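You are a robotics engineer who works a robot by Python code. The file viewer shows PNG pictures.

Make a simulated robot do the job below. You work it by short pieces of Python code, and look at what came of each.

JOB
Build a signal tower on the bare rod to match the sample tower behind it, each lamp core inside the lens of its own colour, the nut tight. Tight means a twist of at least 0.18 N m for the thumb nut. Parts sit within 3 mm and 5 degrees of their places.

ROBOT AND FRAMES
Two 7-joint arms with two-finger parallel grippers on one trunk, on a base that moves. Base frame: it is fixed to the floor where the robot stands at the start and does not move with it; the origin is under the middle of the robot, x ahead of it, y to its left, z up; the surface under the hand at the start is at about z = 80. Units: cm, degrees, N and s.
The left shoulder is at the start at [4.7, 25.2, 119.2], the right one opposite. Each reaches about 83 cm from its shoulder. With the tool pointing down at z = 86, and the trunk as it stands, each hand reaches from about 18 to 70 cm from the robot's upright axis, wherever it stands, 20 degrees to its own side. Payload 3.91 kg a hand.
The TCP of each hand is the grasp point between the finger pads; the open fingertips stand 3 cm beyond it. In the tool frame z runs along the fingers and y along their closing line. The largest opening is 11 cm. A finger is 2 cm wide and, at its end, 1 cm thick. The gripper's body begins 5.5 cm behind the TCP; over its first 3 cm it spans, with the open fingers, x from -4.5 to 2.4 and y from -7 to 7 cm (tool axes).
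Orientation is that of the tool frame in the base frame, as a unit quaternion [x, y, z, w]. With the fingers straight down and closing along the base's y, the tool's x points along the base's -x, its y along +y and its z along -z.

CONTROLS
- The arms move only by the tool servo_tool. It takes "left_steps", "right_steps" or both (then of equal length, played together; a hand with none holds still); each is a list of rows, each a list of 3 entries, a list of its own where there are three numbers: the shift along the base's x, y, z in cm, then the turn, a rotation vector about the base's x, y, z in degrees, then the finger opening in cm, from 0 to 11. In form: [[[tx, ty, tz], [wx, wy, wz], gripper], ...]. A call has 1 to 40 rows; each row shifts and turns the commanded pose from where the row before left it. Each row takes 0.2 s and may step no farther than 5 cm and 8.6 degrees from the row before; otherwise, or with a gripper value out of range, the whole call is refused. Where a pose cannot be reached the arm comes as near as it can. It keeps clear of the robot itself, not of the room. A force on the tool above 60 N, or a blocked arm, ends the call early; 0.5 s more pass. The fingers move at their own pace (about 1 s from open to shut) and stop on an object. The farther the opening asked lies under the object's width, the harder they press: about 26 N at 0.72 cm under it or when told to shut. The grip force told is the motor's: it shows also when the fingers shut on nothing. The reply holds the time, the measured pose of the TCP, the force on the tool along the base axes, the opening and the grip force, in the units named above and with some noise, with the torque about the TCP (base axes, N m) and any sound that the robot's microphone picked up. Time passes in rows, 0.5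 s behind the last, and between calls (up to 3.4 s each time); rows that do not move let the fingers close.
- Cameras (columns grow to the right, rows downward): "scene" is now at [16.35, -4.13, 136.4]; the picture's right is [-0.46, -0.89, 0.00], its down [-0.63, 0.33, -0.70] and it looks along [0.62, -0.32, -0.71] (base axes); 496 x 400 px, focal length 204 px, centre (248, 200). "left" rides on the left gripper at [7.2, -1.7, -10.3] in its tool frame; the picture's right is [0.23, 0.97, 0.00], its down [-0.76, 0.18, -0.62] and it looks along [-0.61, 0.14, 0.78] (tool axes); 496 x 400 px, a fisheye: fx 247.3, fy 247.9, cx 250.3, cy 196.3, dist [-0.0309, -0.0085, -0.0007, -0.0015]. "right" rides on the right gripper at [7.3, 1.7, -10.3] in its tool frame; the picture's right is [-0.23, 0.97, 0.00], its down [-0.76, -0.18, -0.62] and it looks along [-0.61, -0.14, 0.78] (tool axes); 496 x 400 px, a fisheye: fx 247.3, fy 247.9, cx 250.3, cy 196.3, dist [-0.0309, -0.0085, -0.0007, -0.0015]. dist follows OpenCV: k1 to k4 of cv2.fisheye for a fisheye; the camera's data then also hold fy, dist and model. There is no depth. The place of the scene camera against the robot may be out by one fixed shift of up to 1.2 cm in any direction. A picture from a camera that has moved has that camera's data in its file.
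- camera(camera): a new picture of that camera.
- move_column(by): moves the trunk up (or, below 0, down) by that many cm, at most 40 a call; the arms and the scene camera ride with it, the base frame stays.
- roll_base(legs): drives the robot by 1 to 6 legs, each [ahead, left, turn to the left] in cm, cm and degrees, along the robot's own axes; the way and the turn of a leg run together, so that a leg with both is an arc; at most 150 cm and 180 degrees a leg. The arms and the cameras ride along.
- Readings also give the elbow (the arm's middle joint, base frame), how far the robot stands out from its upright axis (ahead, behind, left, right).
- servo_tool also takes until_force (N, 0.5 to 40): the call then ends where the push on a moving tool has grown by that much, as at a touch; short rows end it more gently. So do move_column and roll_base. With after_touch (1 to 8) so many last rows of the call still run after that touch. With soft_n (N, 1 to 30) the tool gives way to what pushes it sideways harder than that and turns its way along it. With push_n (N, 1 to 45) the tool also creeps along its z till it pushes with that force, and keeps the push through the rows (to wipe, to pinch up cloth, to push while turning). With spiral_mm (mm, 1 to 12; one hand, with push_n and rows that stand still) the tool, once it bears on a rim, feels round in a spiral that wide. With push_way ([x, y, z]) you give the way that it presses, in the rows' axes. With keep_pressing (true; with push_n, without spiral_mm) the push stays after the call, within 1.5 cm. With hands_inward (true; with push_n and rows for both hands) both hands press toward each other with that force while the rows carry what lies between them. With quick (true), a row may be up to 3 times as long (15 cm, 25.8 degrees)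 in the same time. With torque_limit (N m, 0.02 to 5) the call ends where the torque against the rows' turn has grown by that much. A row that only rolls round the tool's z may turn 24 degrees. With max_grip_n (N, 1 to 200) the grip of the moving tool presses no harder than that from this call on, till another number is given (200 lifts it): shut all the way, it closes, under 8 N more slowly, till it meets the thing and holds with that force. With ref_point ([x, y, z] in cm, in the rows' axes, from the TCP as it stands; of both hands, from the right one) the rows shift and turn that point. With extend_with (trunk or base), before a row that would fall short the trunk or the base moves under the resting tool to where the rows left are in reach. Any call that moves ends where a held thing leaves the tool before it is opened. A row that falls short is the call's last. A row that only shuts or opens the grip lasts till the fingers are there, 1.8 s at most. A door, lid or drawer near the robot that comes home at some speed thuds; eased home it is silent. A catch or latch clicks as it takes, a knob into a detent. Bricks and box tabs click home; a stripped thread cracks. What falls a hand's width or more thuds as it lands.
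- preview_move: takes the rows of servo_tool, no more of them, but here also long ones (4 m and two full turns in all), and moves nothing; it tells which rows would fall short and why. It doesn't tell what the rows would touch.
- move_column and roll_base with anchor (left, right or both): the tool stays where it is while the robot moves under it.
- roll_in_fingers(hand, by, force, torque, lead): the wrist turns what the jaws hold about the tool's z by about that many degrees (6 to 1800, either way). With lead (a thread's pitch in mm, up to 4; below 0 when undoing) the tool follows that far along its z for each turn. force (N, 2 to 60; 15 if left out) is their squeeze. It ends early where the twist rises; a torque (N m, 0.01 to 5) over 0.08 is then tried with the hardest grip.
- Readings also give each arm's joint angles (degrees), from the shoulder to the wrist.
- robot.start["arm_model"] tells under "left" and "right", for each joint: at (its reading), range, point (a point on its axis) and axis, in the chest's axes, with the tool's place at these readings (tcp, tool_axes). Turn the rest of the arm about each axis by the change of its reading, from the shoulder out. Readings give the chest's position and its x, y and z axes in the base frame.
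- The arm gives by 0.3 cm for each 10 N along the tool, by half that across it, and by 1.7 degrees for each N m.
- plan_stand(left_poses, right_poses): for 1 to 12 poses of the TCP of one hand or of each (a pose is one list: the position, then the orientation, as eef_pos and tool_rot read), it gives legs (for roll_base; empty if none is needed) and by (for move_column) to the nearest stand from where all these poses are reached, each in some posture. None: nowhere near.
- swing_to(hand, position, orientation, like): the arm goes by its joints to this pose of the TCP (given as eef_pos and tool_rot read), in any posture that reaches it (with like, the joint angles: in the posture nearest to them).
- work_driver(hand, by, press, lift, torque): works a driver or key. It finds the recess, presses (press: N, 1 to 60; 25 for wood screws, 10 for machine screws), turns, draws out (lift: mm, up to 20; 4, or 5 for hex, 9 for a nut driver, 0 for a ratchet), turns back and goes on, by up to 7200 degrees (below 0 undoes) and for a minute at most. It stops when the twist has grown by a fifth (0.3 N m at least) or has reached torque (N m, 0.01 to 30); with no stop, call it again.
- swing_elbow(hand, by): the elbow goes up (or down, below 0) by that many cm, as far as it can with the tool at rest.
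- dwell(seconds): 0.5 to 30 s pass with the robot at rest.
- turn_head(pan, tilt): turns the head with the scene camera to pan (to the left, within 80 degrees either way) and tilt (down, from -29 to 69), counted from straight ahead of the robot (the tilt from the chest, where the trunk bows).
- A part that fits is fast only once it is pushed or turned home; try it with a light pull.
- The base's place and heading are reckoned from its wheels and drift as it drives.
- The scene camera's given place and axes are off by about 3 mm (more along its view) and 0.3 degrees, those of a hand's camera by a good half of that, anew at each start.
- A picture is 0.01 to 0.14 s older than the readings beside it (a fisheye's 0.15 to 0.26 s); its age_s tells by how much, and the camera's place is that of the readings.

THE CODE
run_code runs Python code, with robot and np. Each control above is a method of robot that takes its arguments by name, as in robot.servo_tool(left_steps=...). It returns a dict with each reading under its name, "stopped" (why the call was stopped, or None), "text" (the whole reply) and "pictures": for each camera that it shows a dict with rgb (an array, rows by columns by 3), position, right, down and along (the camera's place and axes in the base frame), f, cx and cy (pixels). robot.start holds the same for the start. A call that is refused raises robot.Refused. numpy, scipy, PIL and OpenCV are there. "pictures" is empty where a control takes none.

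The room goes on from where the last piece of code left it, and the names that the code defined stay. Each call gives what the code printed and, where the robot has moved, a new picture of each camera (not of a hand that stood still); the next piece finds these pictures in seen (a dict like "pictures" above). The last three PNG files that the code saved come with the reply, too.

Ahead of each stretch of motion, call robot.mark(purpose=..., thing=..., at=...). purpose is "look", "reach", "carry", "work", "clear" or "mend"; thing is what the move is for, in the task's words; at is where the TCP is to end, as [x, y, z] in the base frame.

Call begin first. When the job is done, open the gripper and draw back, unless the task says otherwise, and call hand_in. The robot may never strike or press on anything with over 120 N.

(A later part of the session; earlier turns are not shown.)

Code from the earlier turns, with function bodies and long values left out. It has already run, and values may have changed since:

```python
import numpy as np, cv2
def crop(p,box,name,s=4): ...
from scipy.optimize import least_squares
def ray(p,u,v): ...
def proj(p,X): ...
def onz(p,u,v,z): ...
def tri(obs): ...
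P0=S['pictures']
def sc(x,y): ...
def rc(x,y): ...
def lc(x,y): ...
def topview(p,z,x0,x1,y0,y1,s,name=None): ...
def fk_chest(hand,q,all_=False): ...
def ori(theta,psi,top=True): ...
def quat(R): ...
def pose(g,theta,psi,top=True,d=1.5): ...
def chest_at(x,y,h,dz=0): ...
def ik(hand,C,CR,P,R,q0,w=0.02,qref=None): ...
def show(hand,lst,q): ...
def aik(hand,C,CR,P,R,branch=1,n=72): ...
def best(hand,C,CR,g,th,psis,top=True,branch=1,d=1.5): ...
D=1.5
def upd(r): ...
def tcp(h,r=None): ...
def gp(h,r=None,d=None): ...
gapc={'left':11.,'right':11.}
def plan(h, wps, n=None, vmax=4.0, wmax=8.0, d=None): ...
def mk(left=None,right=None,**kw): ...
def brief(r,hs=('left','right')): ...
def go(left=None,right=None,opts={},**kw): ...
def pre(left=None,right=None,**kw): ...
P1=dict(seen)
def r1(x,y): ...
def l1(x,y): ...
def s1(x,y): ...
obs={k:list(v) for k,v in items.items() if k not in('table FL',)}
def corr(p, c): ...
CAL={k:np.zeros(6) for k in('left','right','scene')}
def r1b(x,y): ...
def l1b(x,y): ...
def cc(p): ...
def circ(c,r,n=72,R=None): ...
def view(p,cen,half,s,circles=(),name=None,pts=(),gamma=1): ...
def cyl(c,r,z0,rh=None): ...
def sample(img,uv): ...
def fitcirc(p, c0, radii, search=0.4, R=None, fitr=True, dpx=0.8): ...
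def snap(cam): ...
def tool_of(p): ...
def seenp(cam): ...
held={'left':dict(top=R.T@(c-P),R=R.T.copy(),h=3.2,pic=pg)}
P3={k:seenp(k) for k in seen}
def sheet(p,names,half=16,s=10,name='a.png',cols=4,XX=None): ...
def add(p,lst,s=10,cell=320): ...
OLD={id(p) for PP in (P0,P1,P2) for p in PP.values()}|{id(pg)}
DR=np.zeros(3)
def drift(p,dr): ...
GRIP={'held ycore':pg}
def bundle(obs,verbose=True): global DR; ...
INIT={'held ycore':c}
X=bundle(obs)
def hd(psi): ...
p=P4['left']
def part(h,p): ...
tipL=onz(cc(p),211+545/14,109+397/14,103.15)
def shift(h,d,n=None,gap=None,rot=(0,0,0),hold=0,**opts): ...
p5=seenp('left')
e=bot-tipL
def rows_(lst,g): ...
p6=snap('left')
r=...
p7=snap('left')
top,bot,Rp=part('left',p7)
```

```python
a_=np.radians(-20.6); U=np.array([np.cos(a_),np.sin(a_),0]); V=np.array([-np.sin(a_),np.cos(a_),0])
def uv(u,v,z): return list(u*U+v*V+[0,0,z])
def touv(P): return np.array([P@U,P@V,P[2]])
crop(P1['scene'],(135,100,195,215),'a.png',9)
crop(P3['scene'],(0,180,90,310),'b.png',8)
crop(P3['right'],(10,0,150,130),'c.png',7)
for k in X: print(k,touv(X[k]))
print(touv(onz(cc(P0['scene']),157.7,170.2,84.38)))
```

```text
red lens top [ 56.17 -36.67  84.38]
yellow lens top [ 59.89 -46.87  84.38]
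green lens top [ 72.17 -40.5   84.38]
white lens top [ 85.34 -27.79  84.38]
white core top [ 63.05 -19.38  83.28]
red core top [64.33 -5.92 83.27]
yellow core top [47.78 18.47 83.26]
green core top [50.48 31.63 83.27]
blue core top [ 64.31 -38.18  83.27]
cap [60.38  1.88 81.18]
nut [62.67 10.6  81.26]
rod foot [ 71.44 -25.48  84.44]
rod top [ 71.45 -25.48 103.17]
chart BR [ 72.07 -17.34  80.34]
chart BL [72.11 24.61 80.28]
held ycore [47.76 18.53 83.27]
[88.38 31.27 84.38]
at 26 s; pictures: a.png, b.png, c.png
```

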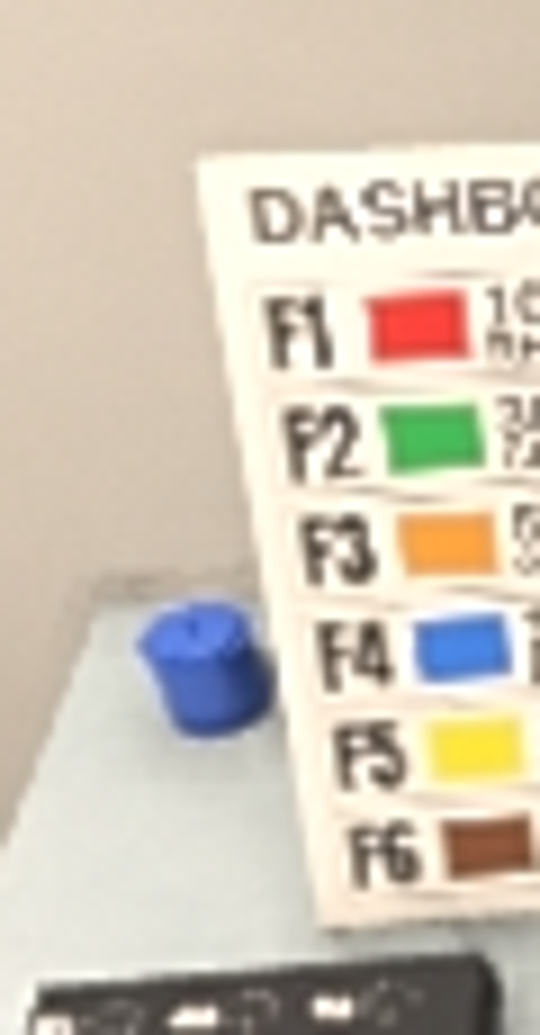

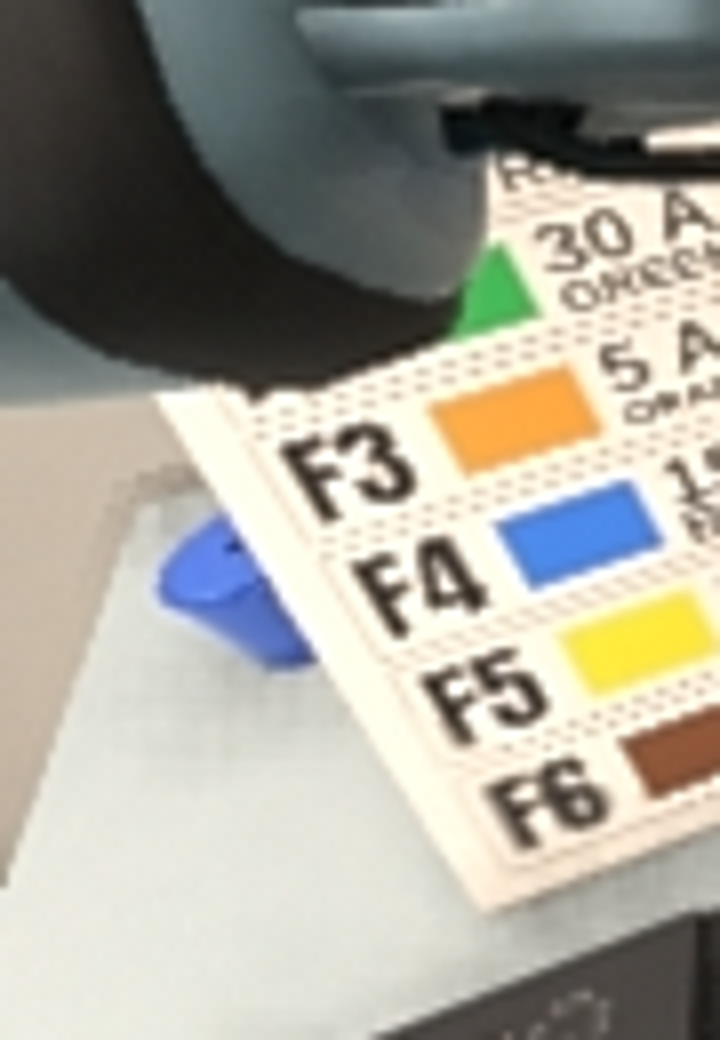

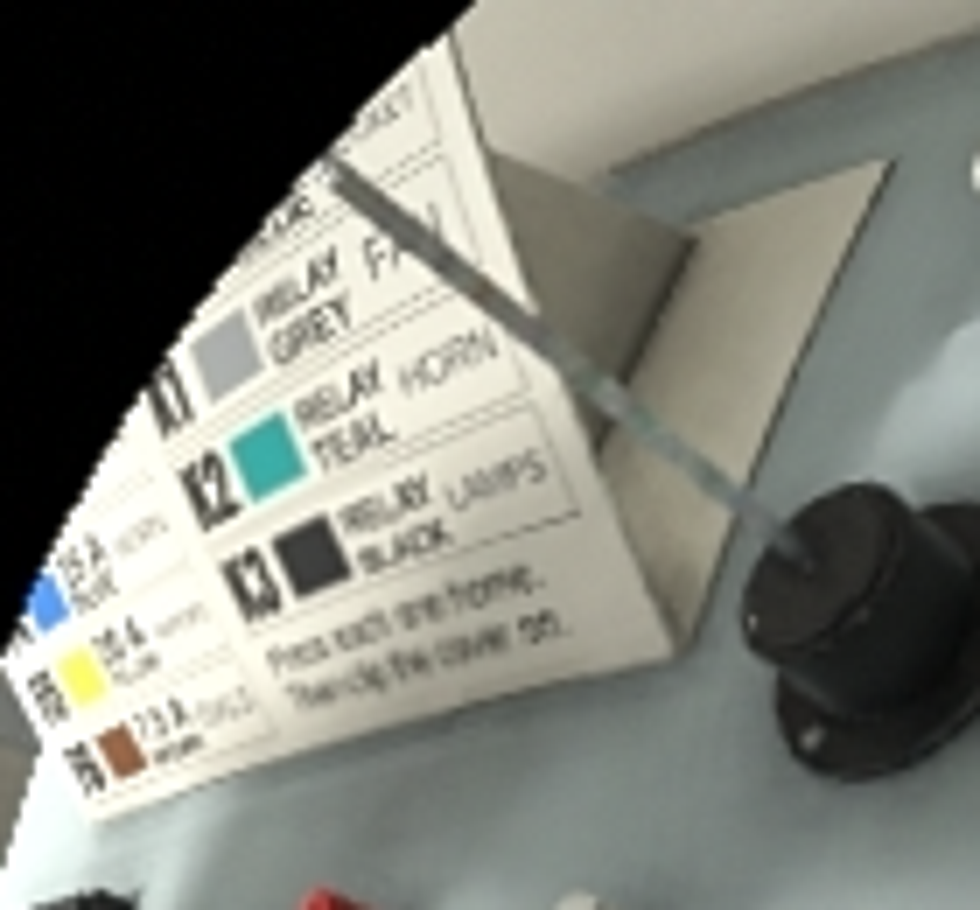

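```python
yl=X['yellow lens top']
g0=gp('left'); zt=tcp('left')[1][:,2]
LW=[[*(g0-6*zt),45,-68,4.5],[*uv(68,-10,98),45,-58,6],[*uv(70,15,101),45,-45,7],[*uv(77,36,98),45,-37,7]]
pre(left=LW)
pre(right=[[yl[0]-1,yl[1],89,45,-3,7],[yl[0],yl[1],82.3,45,0,7],[yl[0],yl[1],92,45,0,7],[54,-51,108,45,15,7],[57.9,-49,106,45,15,7],[57.9,-49,86.6,45,15,7]])
robot.mark(purpose='clear',thing='yellow lamp core',at=[float(a) for a in uv(76,36.3,99)])
r=upd(robot.servo_tool(left_steps=[[[0,0,0],[0,0,0],3.6]])); gapc['left']=3.6; brief(r,['left'])
r=go(left=LW)
```

```text
18 rows
every row is in reach
24 rows
every row is in reach
stopped: None t 26.1
left gp [ 57.93 -48.89  86.62] tilt 45.2 yaw -68.0 roll -0.1 F [-0.8, 0.0, -0.7] T [0.03, -0.02, -0.01] gap 3.58 0.0 q [ 103   -7 -113   72 -134   35   62] el [54.58, -7.3, 112.93]
["left joints allow a turn about the tool's z of: [60.0, -160.0]"]
stopped: None t 30.2
left gp [84.65  6.68 98.12] tilt 45.0 yaw -36.7 roll 0.2 F [0.1, 0.4, 0.1] T [-0.02, -0.02, 0.0] gap 7.0 0.1 q [ 127   70 -121   96  -97   29   15] el [49.98, 34.02, 120.88]
["left joints allow a turn about the tool's z of: [190.0, -150.0]"]
at 30 s; pictures: scene, left
```

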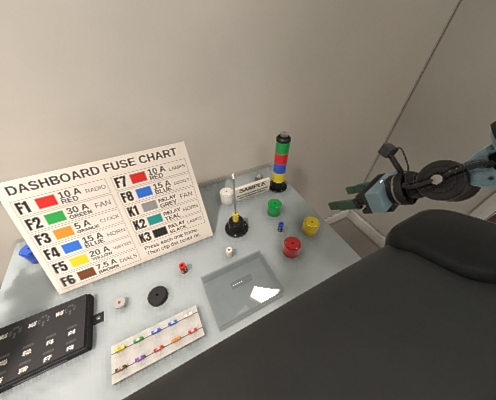

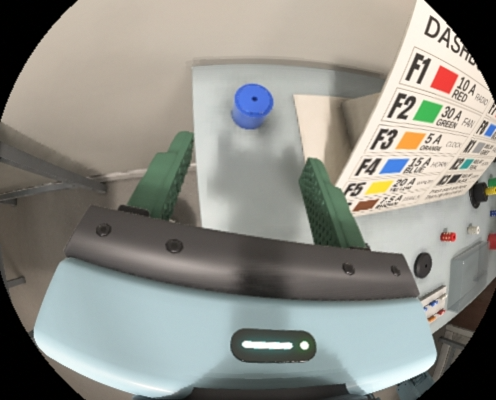

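```python
P8={k:seenp(k) for k in ('left','scene')}
robot.mark(purpose='reach',thing='yellow lens',at=[38.5,-64.9,83.4])
r=go(right=[[yl[0]-1,yl[1],89,45,-2,7],[yl[0],yl[1],82.35,45,0,6.6]],vmax=2.5)
```

```text
stopped: None t 32.4
right gp [ 39.52 -64.92  82.32] tilt 44.9 yaw -0.1 roll -0.1 F [0.9, 0.0, -0.5] T [0.04, 0.0, 0.01] gap 6.67 0.1 q [-33 112  -2 118 -42 -23 -44] el [10.26, -70.26, 123.25]
["right joints allow a turn about the tool's z of: [280.0, -160.0]"]
at 32 s; pictures: scene, right
```

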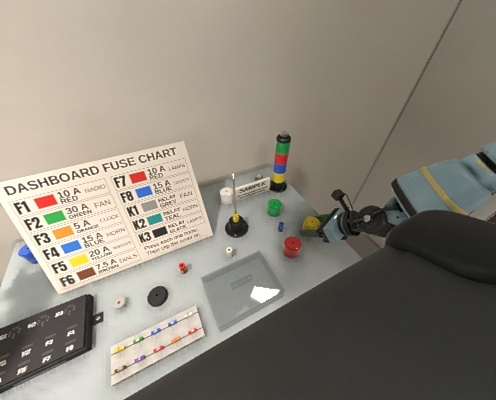

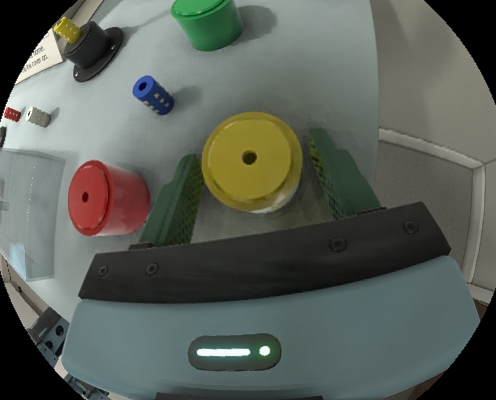

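```python
p9=seenp('right'); c,rs=fitcirc(p9,yl,[0.32],0.3); P,R=tool_of(p9); print(c,rs,R.T@(c-P),P,tcp('right')[0])
obs['yellow lens top'].append((p9,*proj(cc(p9),c)))
view(p9,c,65,8,[(c,rs[0]),(c,2.0),(c-[0,0,0.35],2.3),(c-[0,0,4.3],2.3)],'a.png');
sheet(p9,['blue core top','red lens top','white core top','red core top'],name='b.png')
if abs((R.T@(c-P))[1])<0.3:
    r=upd(robot.servo_tool(right_steps=[[[0,0,0],[0,0,0],0.0]],max_grip_n=25)); gapc['right']=0; brief(r,['right'])
```

```text
[ 39.63 -65.21  84.38] [0.35] [1.43 0.14 0.15] [ 38.51 -65.07  83.48] [ 38.46 -64.92  83.38]
a.png origin 184 92 scale 8
stopped: None t 33.4
right gp [ 39.53 -64.91  82.33] tilt 45.0 yaw -0.1 roll -0.1 F [-0.6, 0.1, 0.4] T [0.0, -0.04, 0.01] gap 4.8 25.6 q [-33 112  -2 118 -42 -23 -44] el [10.26, -70.26, 123.25]
["right joints allow a turn about the tool's z of: [280.0, -160.0]"]
at 33 s; pictures: scene, right, a.png, b.png
```

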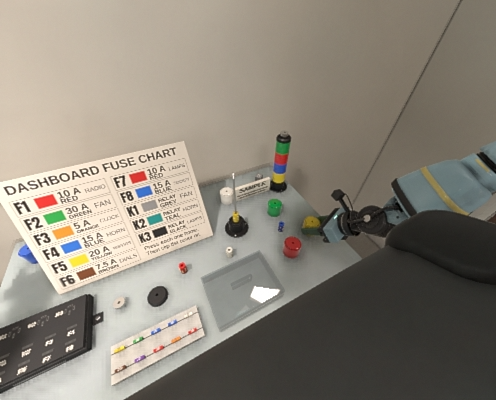

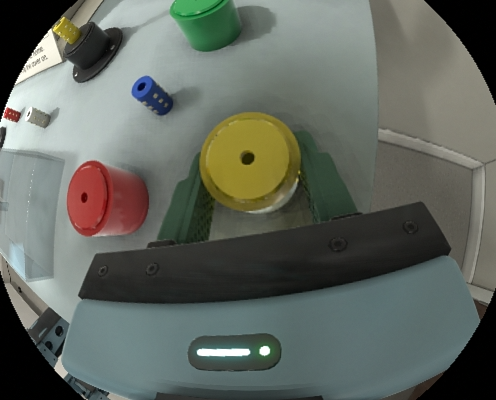

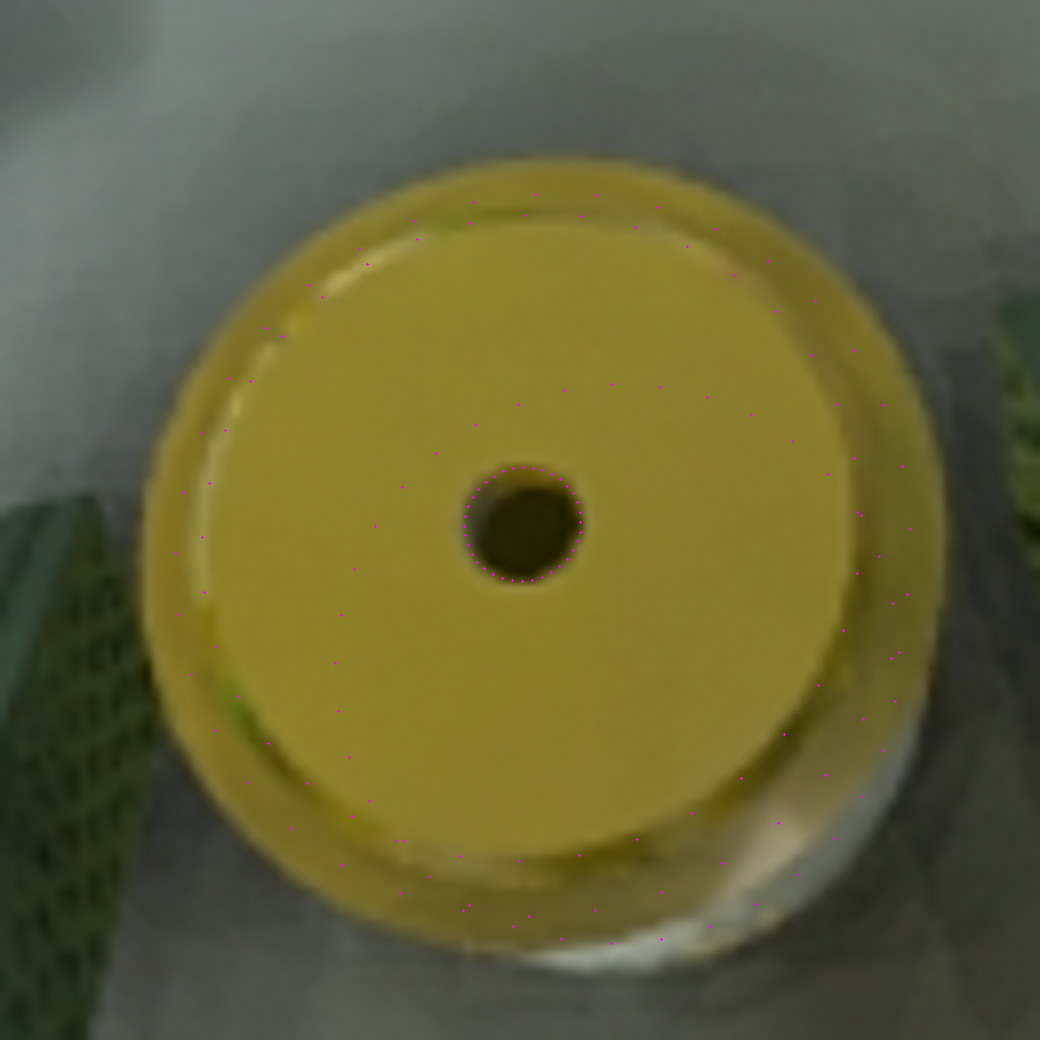

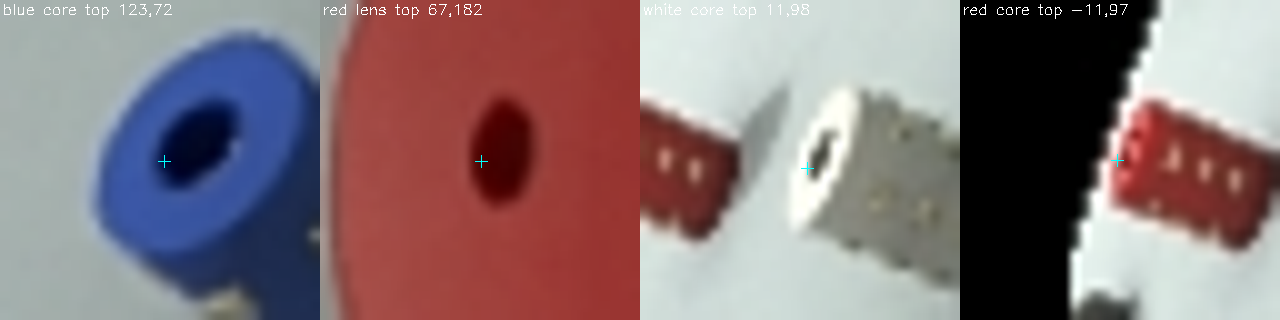

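```python
add(p9,{'blue core top':(123,72,198,143),'red lens top':(67,182,502,151),'white core top':(11,98,822,156)})
def register(h,c0,radii,hh,search=0.3):
    p=seenp(h); c,rs=fitcirc(p,c0,radii,search); P,R=tool_of(p)
    held[h]=dict(top=R.T@(c-P),R=R.T.copy(),h=hh,pic=p,px=proj(cc(p),c)); print('top',c,rs,'in tool',held[h]['top']); return c
c=register('right',c,[0.35],4.3)
print('shoulder',fitcirc(held['right']['pic'],c-[0,0,0.3],[2.5],0.2))
robot.mark(purpose='carry',thing='yellow lens',at=[56.9,-49.3,87.4])
g0=gp('right'); g=tipL-6.0*hd(15); g[2]=106.3
r=go(right=[[g0[0]+0.3,g0[1]+0.3,89,45,0,0],[*g,45,15,0]])
```

```text
top [ 39.59 -65.13  84.38] [0.31] in tool [1.4  0.07 0.12]
shoulder (array([ 39.65, -65.1 ,  84.08]), array([2.52]))
stopped: None t 36.0
right gp [ 52.11 -50.55 106.23] tilt 45.2 yaw 15.1 roll -0.2 F [-0.8, -0.3, 0.4] T [-0.02, 0.02, -0.02] gap 4.8 25.8 q [ -3 147   7 128 -21  -5 -31] el [16.94, -59.11, 142.98]
["right joints allow a turn about the tool's z of: [310.0, -140.0]"]
at 36 s; pictures: scene, right
```

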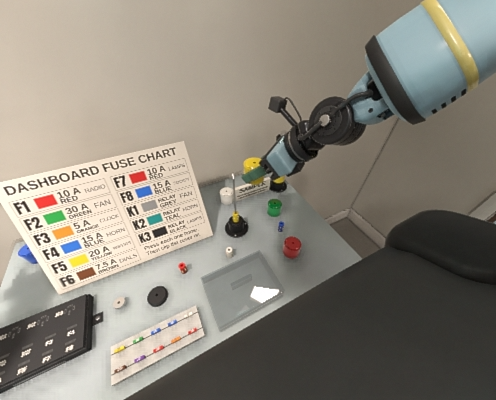

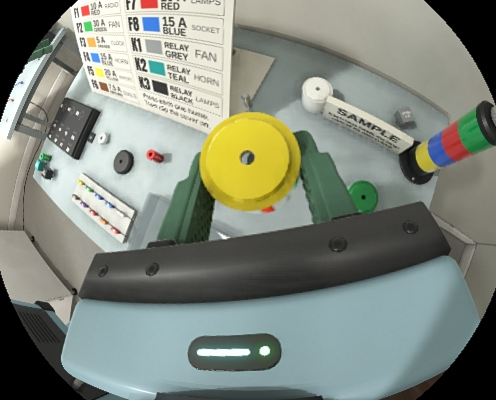

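```python
p10=seenp('right'); top,bot,Rp=part('right',p10); print(top,bot,Rp[:,2])
for dz,rr in ((0,[0.35]),(-0.3,[2.5]),(-0.5,[2.5]),(0,[2.0])):
    c2,rs=fitcirc(p10,top+[0,0,dz],rr,0.15); print(dz,c2-top,rs)
view(p10,top+[1,0.3,0],70,8,[(top,0.35),(top-[0,0,0.3],2.5),(top,2.0),(tipL,0.25),(tipL-[0,0,1.8],0.25)],'a.png');
view(p10,tipL,18,25,[(tipL,0.25),(tipL-[0,0,1.8],0.25)],'b.png');
sheet(p10,['white lens top','green lens top','red core top','cap','nut','chart BR'],name='c.png',cols=3)
```

```text
[ 52.21 -50.73 108.36] [ 52.21 -50.72 104.06] [-0. -0.  1.]
0 [0.05 0.05 0.  ] [0.36]
-0.3 [ 0.05  0.04 -0.3 ] [2.53]
-0.5 [ 0.1   0.08 -0.5 ] [2.57]
0 [0.07 0.08 0.  ] [2.]
a.png origin 174 68 scale 8
b.png origin 228 83 scale 25
at 36 s; pictures: a.png, b.png, c.png
```

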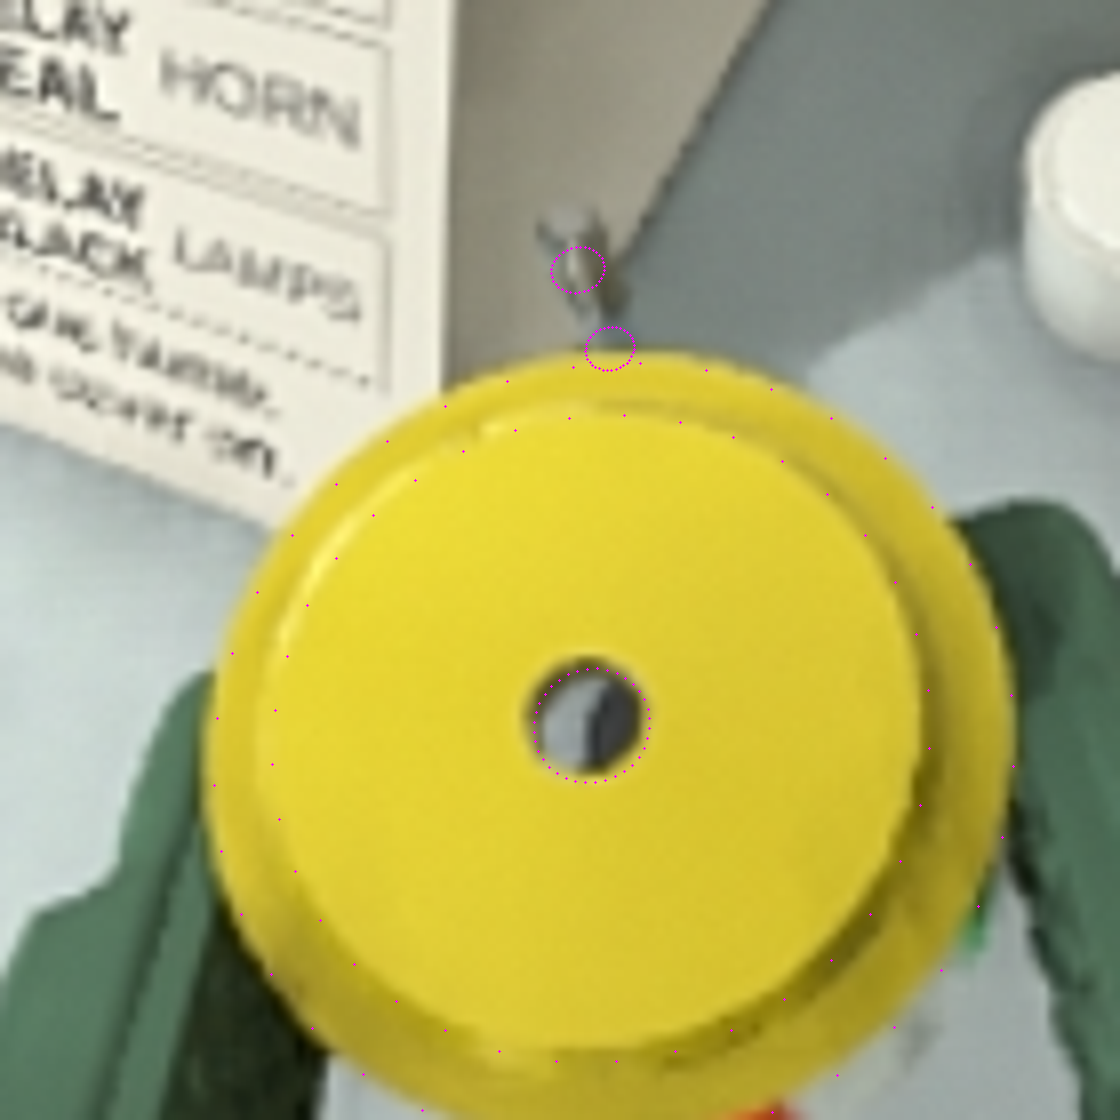

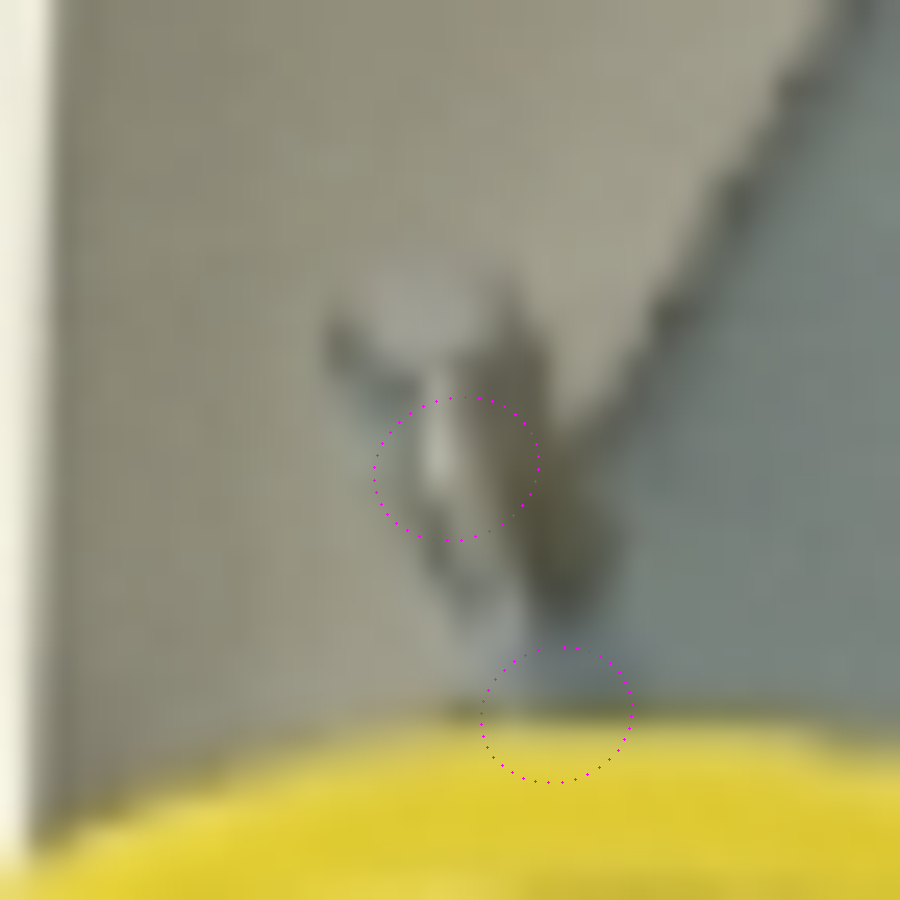

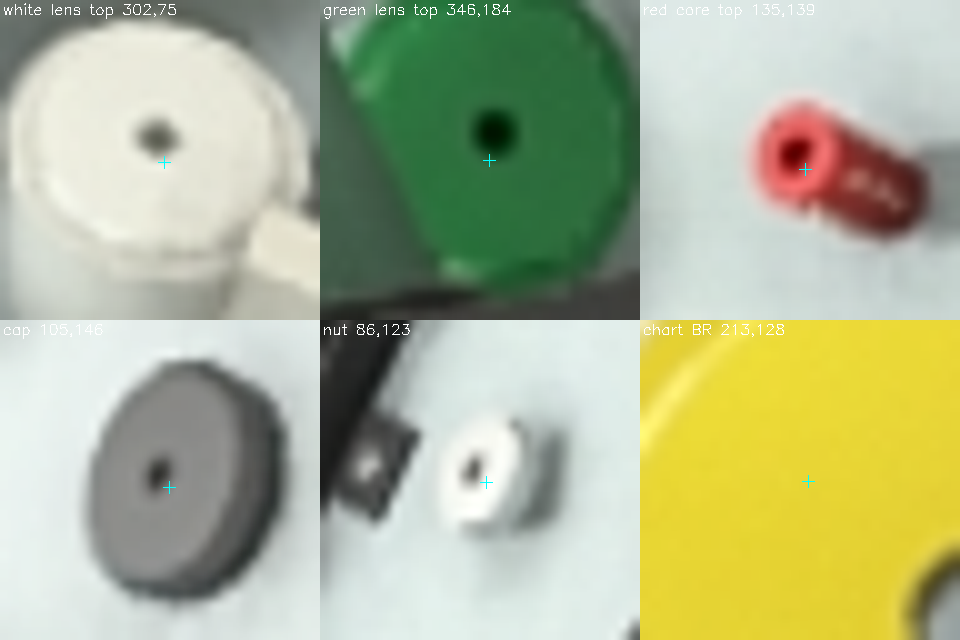

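```python
add(p10,{'white lens top':(302,75,157,137),'green lens top':(346,184,494,133),'red core top':(135,139,795,153),'cap':(105,146,157,475),'nut':(86,123,472,470)})
obs['rod top'].append((p10,228+423/25,83+312/25))
obs['rod top'].append((p6,213+527/12,124+433/12))
ch,_=fitcirc(p10,top,[0.36],0.15); P,R=tool_of(p10); held['right']['top']=R.T@(ch-P); print(held['right']['top'])
obs['held ylens']=[(held['right']['pic'],*proj(cc(p10),ch))]; GRIP['held ylens']=held['right']['pic']; INIT['held ylens']=c
DN={}
def bundle(obs,verbose=True,sp=0.15,sr=0.15):
    global DR
    names=list(obs); X0=np.array([X[k] if k in X else (tri(obs[k])[0] if len(obs[k])>1 else INIT[k]) for k in names]); cams=['left','right','scene']
    pics={id(o[0]):o[0] for k in names for o in obs[k]}; ids=list(pics)
    sig={'left':[.17]*3+[.18]*3,'right':[.17]*3+[.18]*3,'scene':[.7]*3+[.3]*3}
    by={i:[(j,u,v,(0.6 if p['cam']=='scene' or 'chart' in k or k=='rod foot' else 0.3)) for j,k in enumerate(names) for p,u,v in obs[k] if id(p)==i] for i in ids}
    by={i:np.array(b) for i,b in by.items()}
    def f(x):
        c={k:x[6*i:6*i+6] for i,k in enumerate(cams)}; dr=x[18:21]; n=21; pp={}
        e=[c[k]/sig[k] for k in cams]+[dr/[1,1,1]]; YY=x[21+6*len(ids):].reshape(-1,3); Y=dict(zip(names,YY))
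        for i in ids:
            dn=x[n:n+6]; n+=6; q=corr(pics[i],dn); q=drift(q,dr) if i in OLD else q; pp[i]=q; q=corr(q,c[q['cam']]); e.append(dn/np.array([sp]*3+[sr]*3))
            b=by[i]; e.append(((proj(q,YY[b[:,0].astype(int)])-b[:,1:3])/b[:,3:]).ravel())
        for grp in ('core','lens'):
            z=np.array([Y[k][2] for k in names if grp in k]); e.append((z-z.mean())/0.02)
        e.append((Y['rod top']-Y['rod foot'])[:2]/0.05)
        for k,p in GRIP.items():
            P,R=tool_of(pp[id(p)]); e.append([(R.T@(Y[k]-P))[1]/0.04])
        return np.concatenate(e)
    s=least_squares(f,np.r_[np.concatenate([CAL[k] for k in cams]),DR,np.concatenate([DN.get(i,np.zeros(6)) for i in ids]),X0.ravel()],loss='soft_l1',f_scale=2,max_nfev=15)
    for i,k in enumerate(cams): CAL[k]=s.x[6*i:6*i+6]
    DR=s.x[18:21]; Y=dict(zip(names,s.x[21+6*len(ids):].reshape(-1,3)))
    for j,i in enumerate(ids): DN[i]=s.x[21+6*j:27+6*j]
    if verbose:
        print(CAL,DR,'rms',np.sqrt(np.mean(s.fun**2)))
        for i in ids: q=pics[i]; M=np.stack([q['right'],q['down'],q['along']],1); print(q['cam'],q['position'],'shift',M@DN[i][:3],'turn',M@DN[i][3:],len(by[i]))
        for k in names: print(f'{k:16s}',Y[k],len(obs[k]))
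    return Y
X=bundle(obs)
def local(p,Xw):
    # a fitted world point, told in the frame in which this picture's given pose is right
    a=corr(cc(p),DN[id(p)]); b=cc(p); Ma=np.stack([a['right'],a['down'],a['along']],1); Mb=np.stack([b['right'],b['down'],b['along']],1)
    return b['position']+Mb@(Ma.T@(Xw-a['position']))
tR=local(p10,X['rod top']); tipR=onz(cc(p10),228+423/25,83+312/25,tR[2]); print(tR,tipR,local(p10,X['rod foot']))
```

```text
[1.44 0.03 0.16]
{'left': array([-0.  , -0.12, -0.24, -0.01,  0.04, -0.04]), 'right': array([-0.12,  0.08,  0.27, -0.09, -0.19,  0.06]), 'scene': array([ 0.27,  0.81, -0.51,  0.04, -0.14, -0.18])} [-0.08  0.05 -0.02] rms 0.4977978729256944
scene [ 16.35  -4.13 136.4 ] shift [-0.03  0.06  0.04] turn [ 0.01 -0.02  0.03] 12
right [ 21.97 -30.22 130.11] shift [-0.03 -0.02  0.01] turn [ 0.01 -0.01 -0.05] 9
left [ 35.72  -6.17 130.13] shift [-0.02  0.12  0.12] turn [-0.08 -0.13  0.07] 13
left [ 48.25   5.25 105.3 ] shift [ 0.01 -0.16  0.07] turn [-0.01 -0.1  -0.13] 11
left [ 57.52 -35.75 120.48] shift [ 0.1  -0.01 -0.08] turn [-0.04  0.1  -0.  ] 7
scene [ 27.64 -21.38 136.02] shift [-0.05 -0.05 -0.04] turn [-0.04  0.03  0.01] 11
left [ 57.03 -42.43 119.74] shift [0.03 0.03 0.1 ] turn [-0.05  0.01  0.03] 7
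right [ 36.34 -66.74  95.88] shift [0.02 0.17 0.01] turn [ 0.1  -0.05  0.05] 4
right [ 35.42 -46.43 111.42] shift [ 0.05 -0.02  0.06] turn [0.15 0.03 0.1 ] 12
right [ 30.87 -67.53 111.57] shift [ 0.06 -0.1  -0.07] turn [-0.03  0.01  0.02] 7
scene [ 16.51  -4.12 136.17] shift [ 0.01  0.02 -0.01] turn [0.02 0.   0.02] 2
right [ 49.48 -53.16 119.85] shift [-0.22 -0.02 -0.22] turn [-0.13  0.06 -0.15] 6
left [ 58.21 -45.2  114.8 ] shift [ 0.02  0.   -0.  ] turn [ 0. -0.  0.] 1
left [50.15  4.03 95.87] shift [ 0.   -0.   -0.01] turn [0. 0. 0.] 1
right [ 36.34 -66.73  95.88] shift [0.   0.   0.01] turn [ 0. -0. -0.] 1
red lens top     [ 39.68 -54.13  84.45] 8
yellow lens top  [ 39.59 -65.    84.44] 9
green lens top   [ 53.32 -63.37  84.44] 9
white lens top   [ 70.11 -56.1   84.44] 7
white core top   [ 52.24 -40.39  83.31] 9
red core top     [ 58.16 -28.25  83.32] 8
yellow core top  [51.26  0.43 83.32] 5
green core top   [58.44 11.82 83.32] 4
blue core top    [ 46.78 -58.43  83.32] 8
cap              [ 57.2  -19.55  81.25] 7
nut              [ 62.42 -12.17  81.36] 7
rod foot         [ 57.99 -49.06  84.43] 3
rod top          [ 58.   -49.06 103.21] 8
chart BR         [ 61.38 -41.64  80.4 ] 7
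chart BL         [76.18 -2.38 80.39] 3
held ycore       [51.22  0.52 83.32] 1
held ylens       [ 39.57 -65.07  84.44] 1
[ 58.22 -48.97 103.45] [ 58.23 -48.97 103.45] [ 58.23 -48.93  84.67]
at 36 s; pictures: none, as the robot has not moved
```

```python
top,bot,Rp=part('right',p10); d=tipR-top; print(d)
r=shift('right',[d[0],d[1],0.1],5)
r=upd(robot.servo_tool(right_steps=rows_([[0,0,-0.5]]*8+[[0,0,-0.1]],0),until_force=3)); brief(r,['right'])
```

```text
[ 5.97  1.71 -4.91]
stopped: None t 37.5
right gp [ 58.11 -48.76 106.33] tilt 45.2 yaw 15.1 roll -0.2 F [-0.2, 0.3, 0.2] T [-0.02, 0.03, 0.0] gap 4.8 25.9 q [ -15  147   20  119   58   -7 -108] el [21.07, -60.02, 140.32]
["right joints allow a turn about the tool's z of: [320.0, -60.0]"]
stopped: None t 39.7
right gp [ 58.02 -48.71 102.24] tilt 45.2 yaw 15.1 roll -0.2 F [-0.4, -0.1, -0.2] T [-0.03, 0.0, 0.01] gap 4.8 26.2 q [ -28  136   33  118   56  -18 -118] el [21.47, -65.01, 133.75]
["right joints allow a turn about the tool's z of: [310.0, -100.0]"]
at 40 s; pictures: scene, right
```

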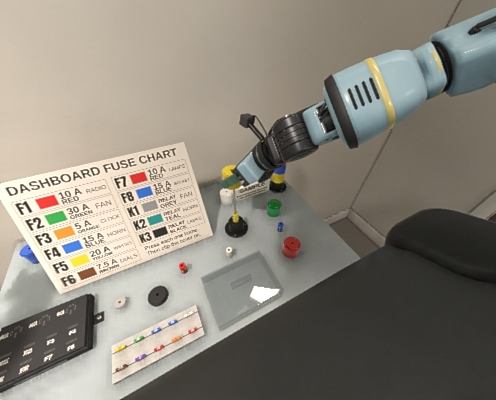

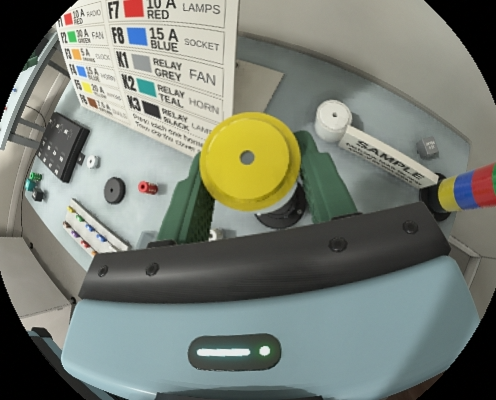

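```python
p11=seenp('right'); top,bot,Rp=part('right',p11); print(top-tipR,Rp[:,2])
view(p11,top,18,25,[(top,0.35),(tipR,0.25)],'a.png',gamma=0.7);
sheet(p11,['white lens top','green lens top','red core top','cap','nut','chart BR'],name='c.png',cols=3)
```

```text
[-0.03  0.07  0.88] [-0. -0.  1.]
a.png origin 229 138 scale 25
at 40 s; pictures: a.png, c.png
```

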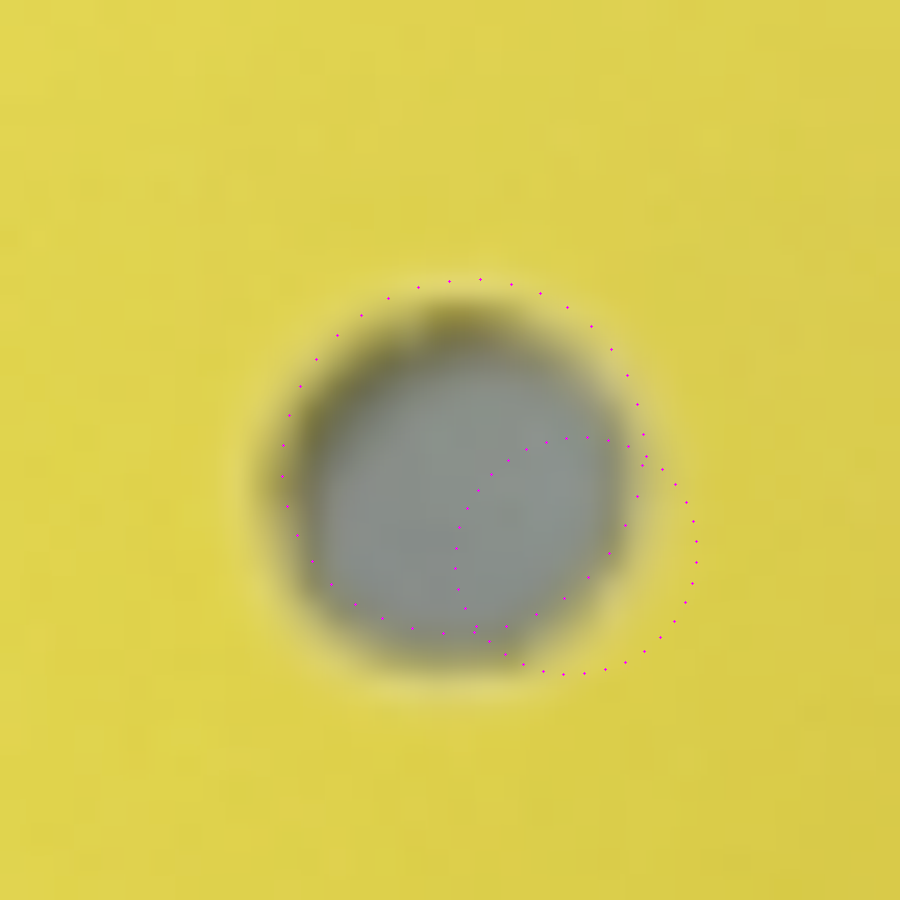

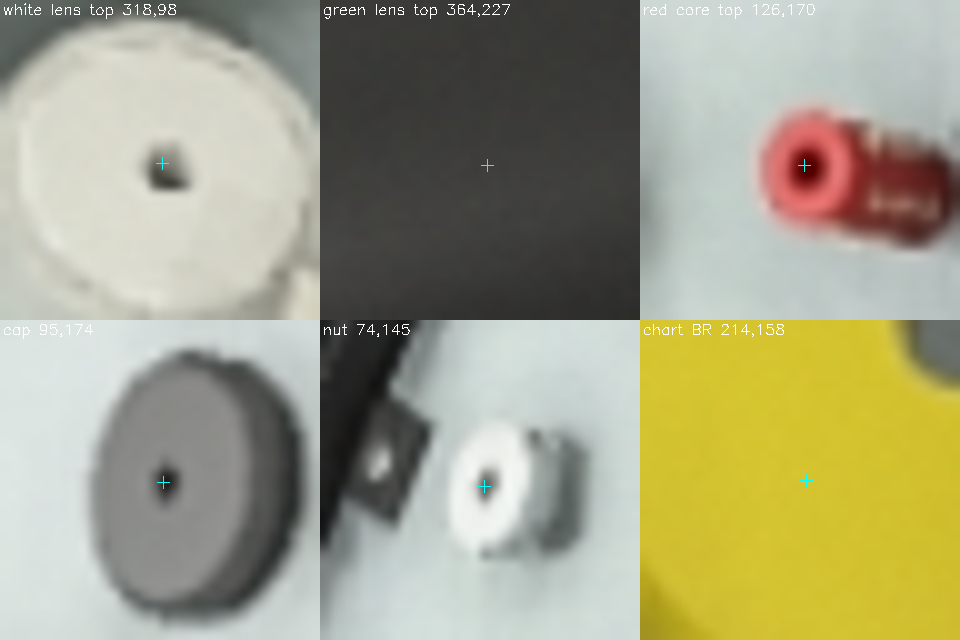

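```python
add(p11,{'white lens top':(318,98,168,168),'red core top':(126,170,806,165),'cap':(95,174,167,484),'nut':(74,145,487,486)})
X=bundle(obs,False); print(CAL,DN[id(p11)],X['rod top'])
def refit(h,p,radii,search=0.15):
    top,bot,Rp=part(h,p); c,rs=fitcirc(p,top,radii,search,R=Rp); P,R=tool_of(p); held[h]['top']=R.T@(c-P); print('part moved',c-top,rs); return part(h,p)
P,R=tool_of(held['right']['pic']); held['right']['top']=R.T@(X['held ylens']-P)
top,bot,Rp=refit('right',p11,[0.36]); t=local(p11,X['rod top']); e=top-t; print('top - tip',e)
r=upd(robot.servo_tool(right_steps=rows_([[-e[0],-e[1],0],[0,0,-0.1]]+[[0,0,-0.15]]*8+[[0,0,-0.3]]*3,0),until_force=3.5)); brief(r,['right'])
p12=snap('right'); top,bot,Rp=part('right',p12); print(top-t)
view(p12,top,18,25,[(top,0.35),(t,0.25)],'a.png',gamma=0.7);
```

```text
{'left': array([ 0.  , -0.13, -0.23, -0.01,  0.05, -0.03]), 'right': array([-0.12,  0.07,  0.28, -0.09, -0.2 ,  0.05]), 'scene': array([ 0.27,  0.81, -0.49,  0.04, -0.14, -0.17])} [-0.03 -0.02  0.01  0.01 -0.02 -0.04] [ 58.   -49.07 103.21]
part moved [ 0.   -0.01 -0.  ] [0.35]
top - tip [0.15 0.2  1.19]
stopped: None t 42.7
right gp [ 58.   -49.22 100.06] tilt 45.2 yaw 15.0 roll -0.1 F [-0.2, 0.3, 0.4] T [0.01, -0.01, -0.01] gap 4.8 26.1 q [ -33  134   35  118   51  -20 -115] el [21.51, -65.71, 131.24]
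["right joints allow a turn about the tool's z of: [310.0, -110.0]"]
[-0.1  -0.06 -0.9 ]
a.png origin 229 139 scale 25
at 43 s; pictures: scene, right, a.png
```

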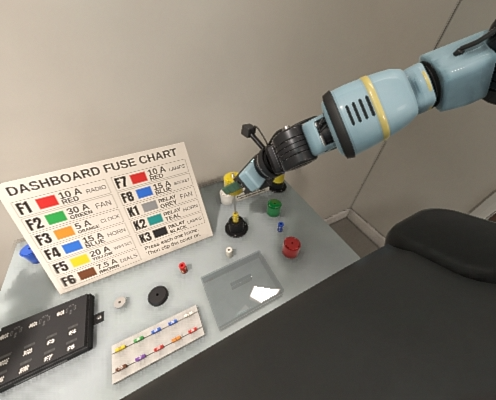

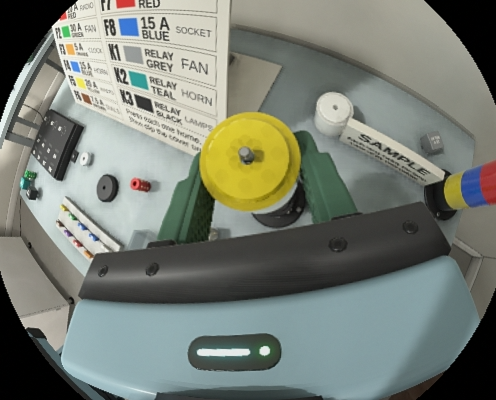

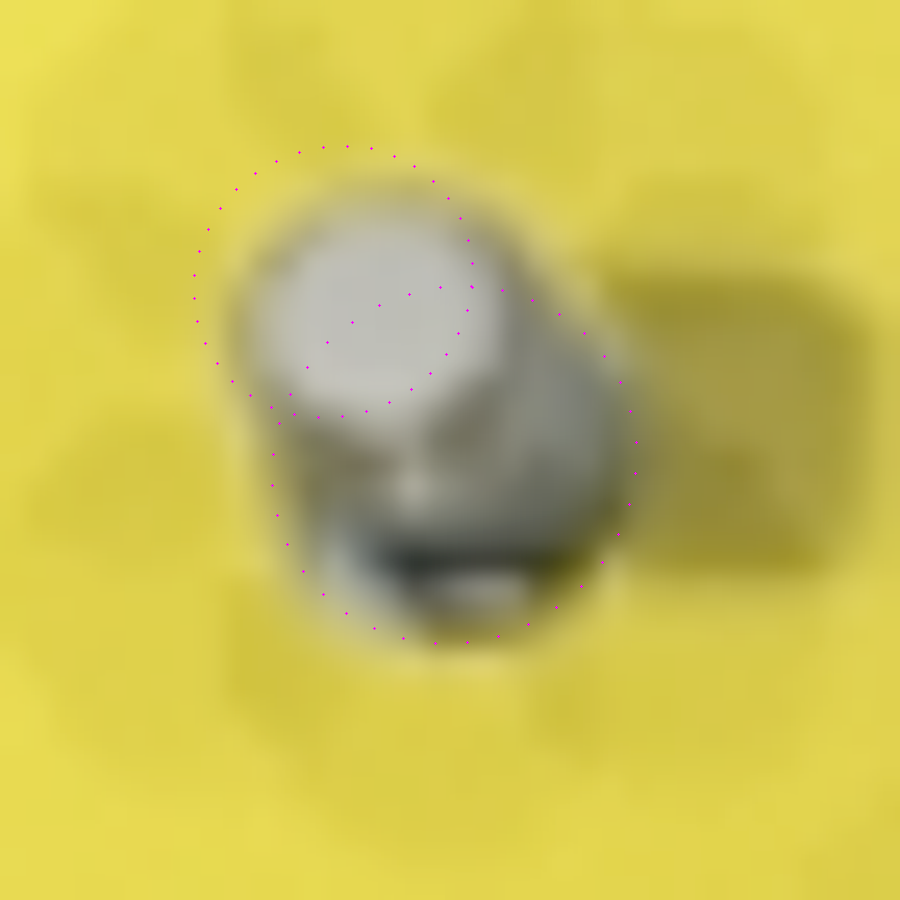

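```python
print(robot.preview_move(right_steps=[[[0,0,-14.5],[0,0,0],0]])['text'])
r=upd(robot.servo_tool(right_steps=rows_([[0.04,0.02,-0.5]]+[[0,0,-1.0]]*12+[[0,0,-0.5]]+[[0,0,-0.15]]*12,0),until_force=6)); brief(r,['right'])
p13=snap('right'); top,bot,Rp=part('right',p13); print('top',top,fitcirc(p13,top-[0,0,0.3],[2.52],0.15))
```

```text
every row is in reach
stopped: stopped in row 23 (right hand): the force on the tool changed by as much as was asked; the commanded pose now lies on the row's line, as far along as the tool got t 50.1
right gp [ 57.96 -49.07  86.33] tilt 45.2 yaw 15.0 roll -0.1 F [-0.3, 0.6, 0.1] T [0.0, 0.01, 0.0] gap 4.8 26.2 q [-61 133  46 110  19 -22 -99] el [24.18, -67.21, 119.88]
["right joints allow a turn about the tool's z of: [280.0, -120.0]", "stopped in row 23 (right hand): the force on the tool changed by as much as was asked; the commanded pose now lies on the row's line, as far along as the tool got"]
top [ 57.95 -49.2   88.51] (array([ 57.94, -49.21,  88.21]), array([2.51]))
at 50 s; pictures: scene, right
```

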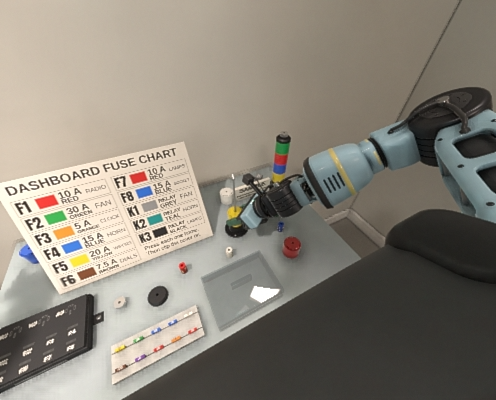

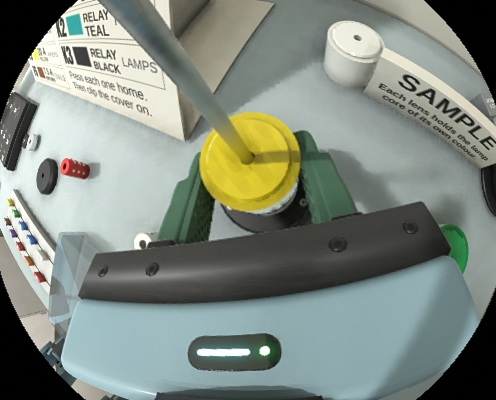

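```python
bc=X['blue core top']; g0=gp('right'); zt=tcp('right')[1][:,2]
RW=[[*(g0-6.5*zt),45,16,6.4],[bc[0]-0.3,bc[1]+0.3,90.5,45,33,4.2],[bc[0],bc[1],86.5,45,34,4.0]]
pre(right=RW+[[bc[0],bc[1],82.35,45,34,4]])
robot.mark(purpose='clear',thing='yellow lens',at=[float(a) for a in g0-8*zt])
r=upd(robot.servo_tool(right_steps=[[[0,0,0],[0,0,0],6.4]])); gapc['right']=6.4
st,_=mk(right=RW,vmax=2.5); print(len(st['right_steps']))
robot.mark(purpose='reach',thing='blue lamp core',at=[45.9,-59.0,83.4])
r=go(right=RW,vmax=2.5)
```

```text
10 rows
every row is in reach
13
stopped: None t 54.2
right gp [ 46.68 -58.46  86.41] tilt 45.0 yaw 34.0 roll 0.4 F [-0.2, -0.6, -0.7] T [-0.03, 0.04, -0.03] gap 4.1 0.0 q [ -39  120   14  108   22   12 -124] el [15.2, -69.91, 124.6]
["right joints allow a turn about the tool's z of: [340.0, -120.0]"]
at 54 s; pictures: scene, right
```

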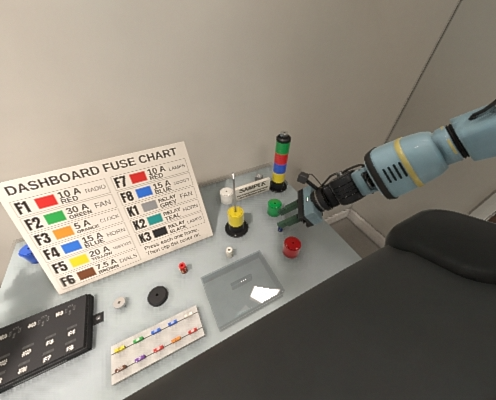

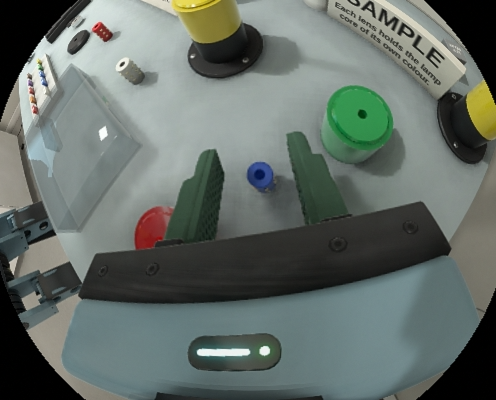

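```python
def to_grasp(h,p,c,dz,gap,d=None,n=4,yaw_only=True):
    # shift so that the grasp point comes dz under the part's top centre c
    P,R=tool_of(p); g=P+(D if d is None else d)*R[:,2]; return shift(h,c-[0,0,dz]-g,n,gap=gap,hold=1)
def close(h,f=25):
    r=upd(robot.servo_tool(**{h+'_steps':[[[0,0,0],[0,0,0],0.0]]},max_grip_n=f)); gapc[h]=0; brief(r,[h]); return r
p14=seenp('right'); c,rs=fitcirc(p14,bc,[0.9,0.36],0.4); print(c,rs,c-bc)
r=to_grasp('right',p14,c,0.9,3.8)
p=snap('right'); c2,rs=fitcirc(p,c,[0.9,0.36],0.4); P,R=tool_of(p); print(c2,rs,R.T@(c2-P))
if abs((R.T@(c2-P))[1])<0.25: close('right')
```

```text
[ 46.71 -58.51  83.32] [0.9  0.36] [-0.07 -0.07  0.  ]
stopped: None t 55.3
right gp [ 46.66 -58.52  82.2 ] tilt 44.9 yaw 34.0 roll 0.3 F [0.0, 0.2, 0.1] T [0.0, -0.01, -0.03] gap 3.79 0.1 q [ -52  118   25  104   22   11 -127] el [15.55, -70.11, 120.78]
["right joints allow a turn about the tool's z of: [340.0, -100.0]"]
[ 46.55 -58.61  83.32] [0.87 0.35] [0.58 0.01 0.71]
stopped: None t 56.1
right gp [ 46.67 -58.5   82.22] tilt 44.9 yaw 34.0 roll 0.3 F [1.1, -0.3, -0.2] T [0.01, 0.03, 0.04] gap 1.67 26.3 q [ -52  118   25  104   22   11 -127] el [15.55, -70.11, 120.78]
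["right joints allow a turn about the tool's z of: [340.0, -100.0]"]
at 56 s; pictures: scene, right
```

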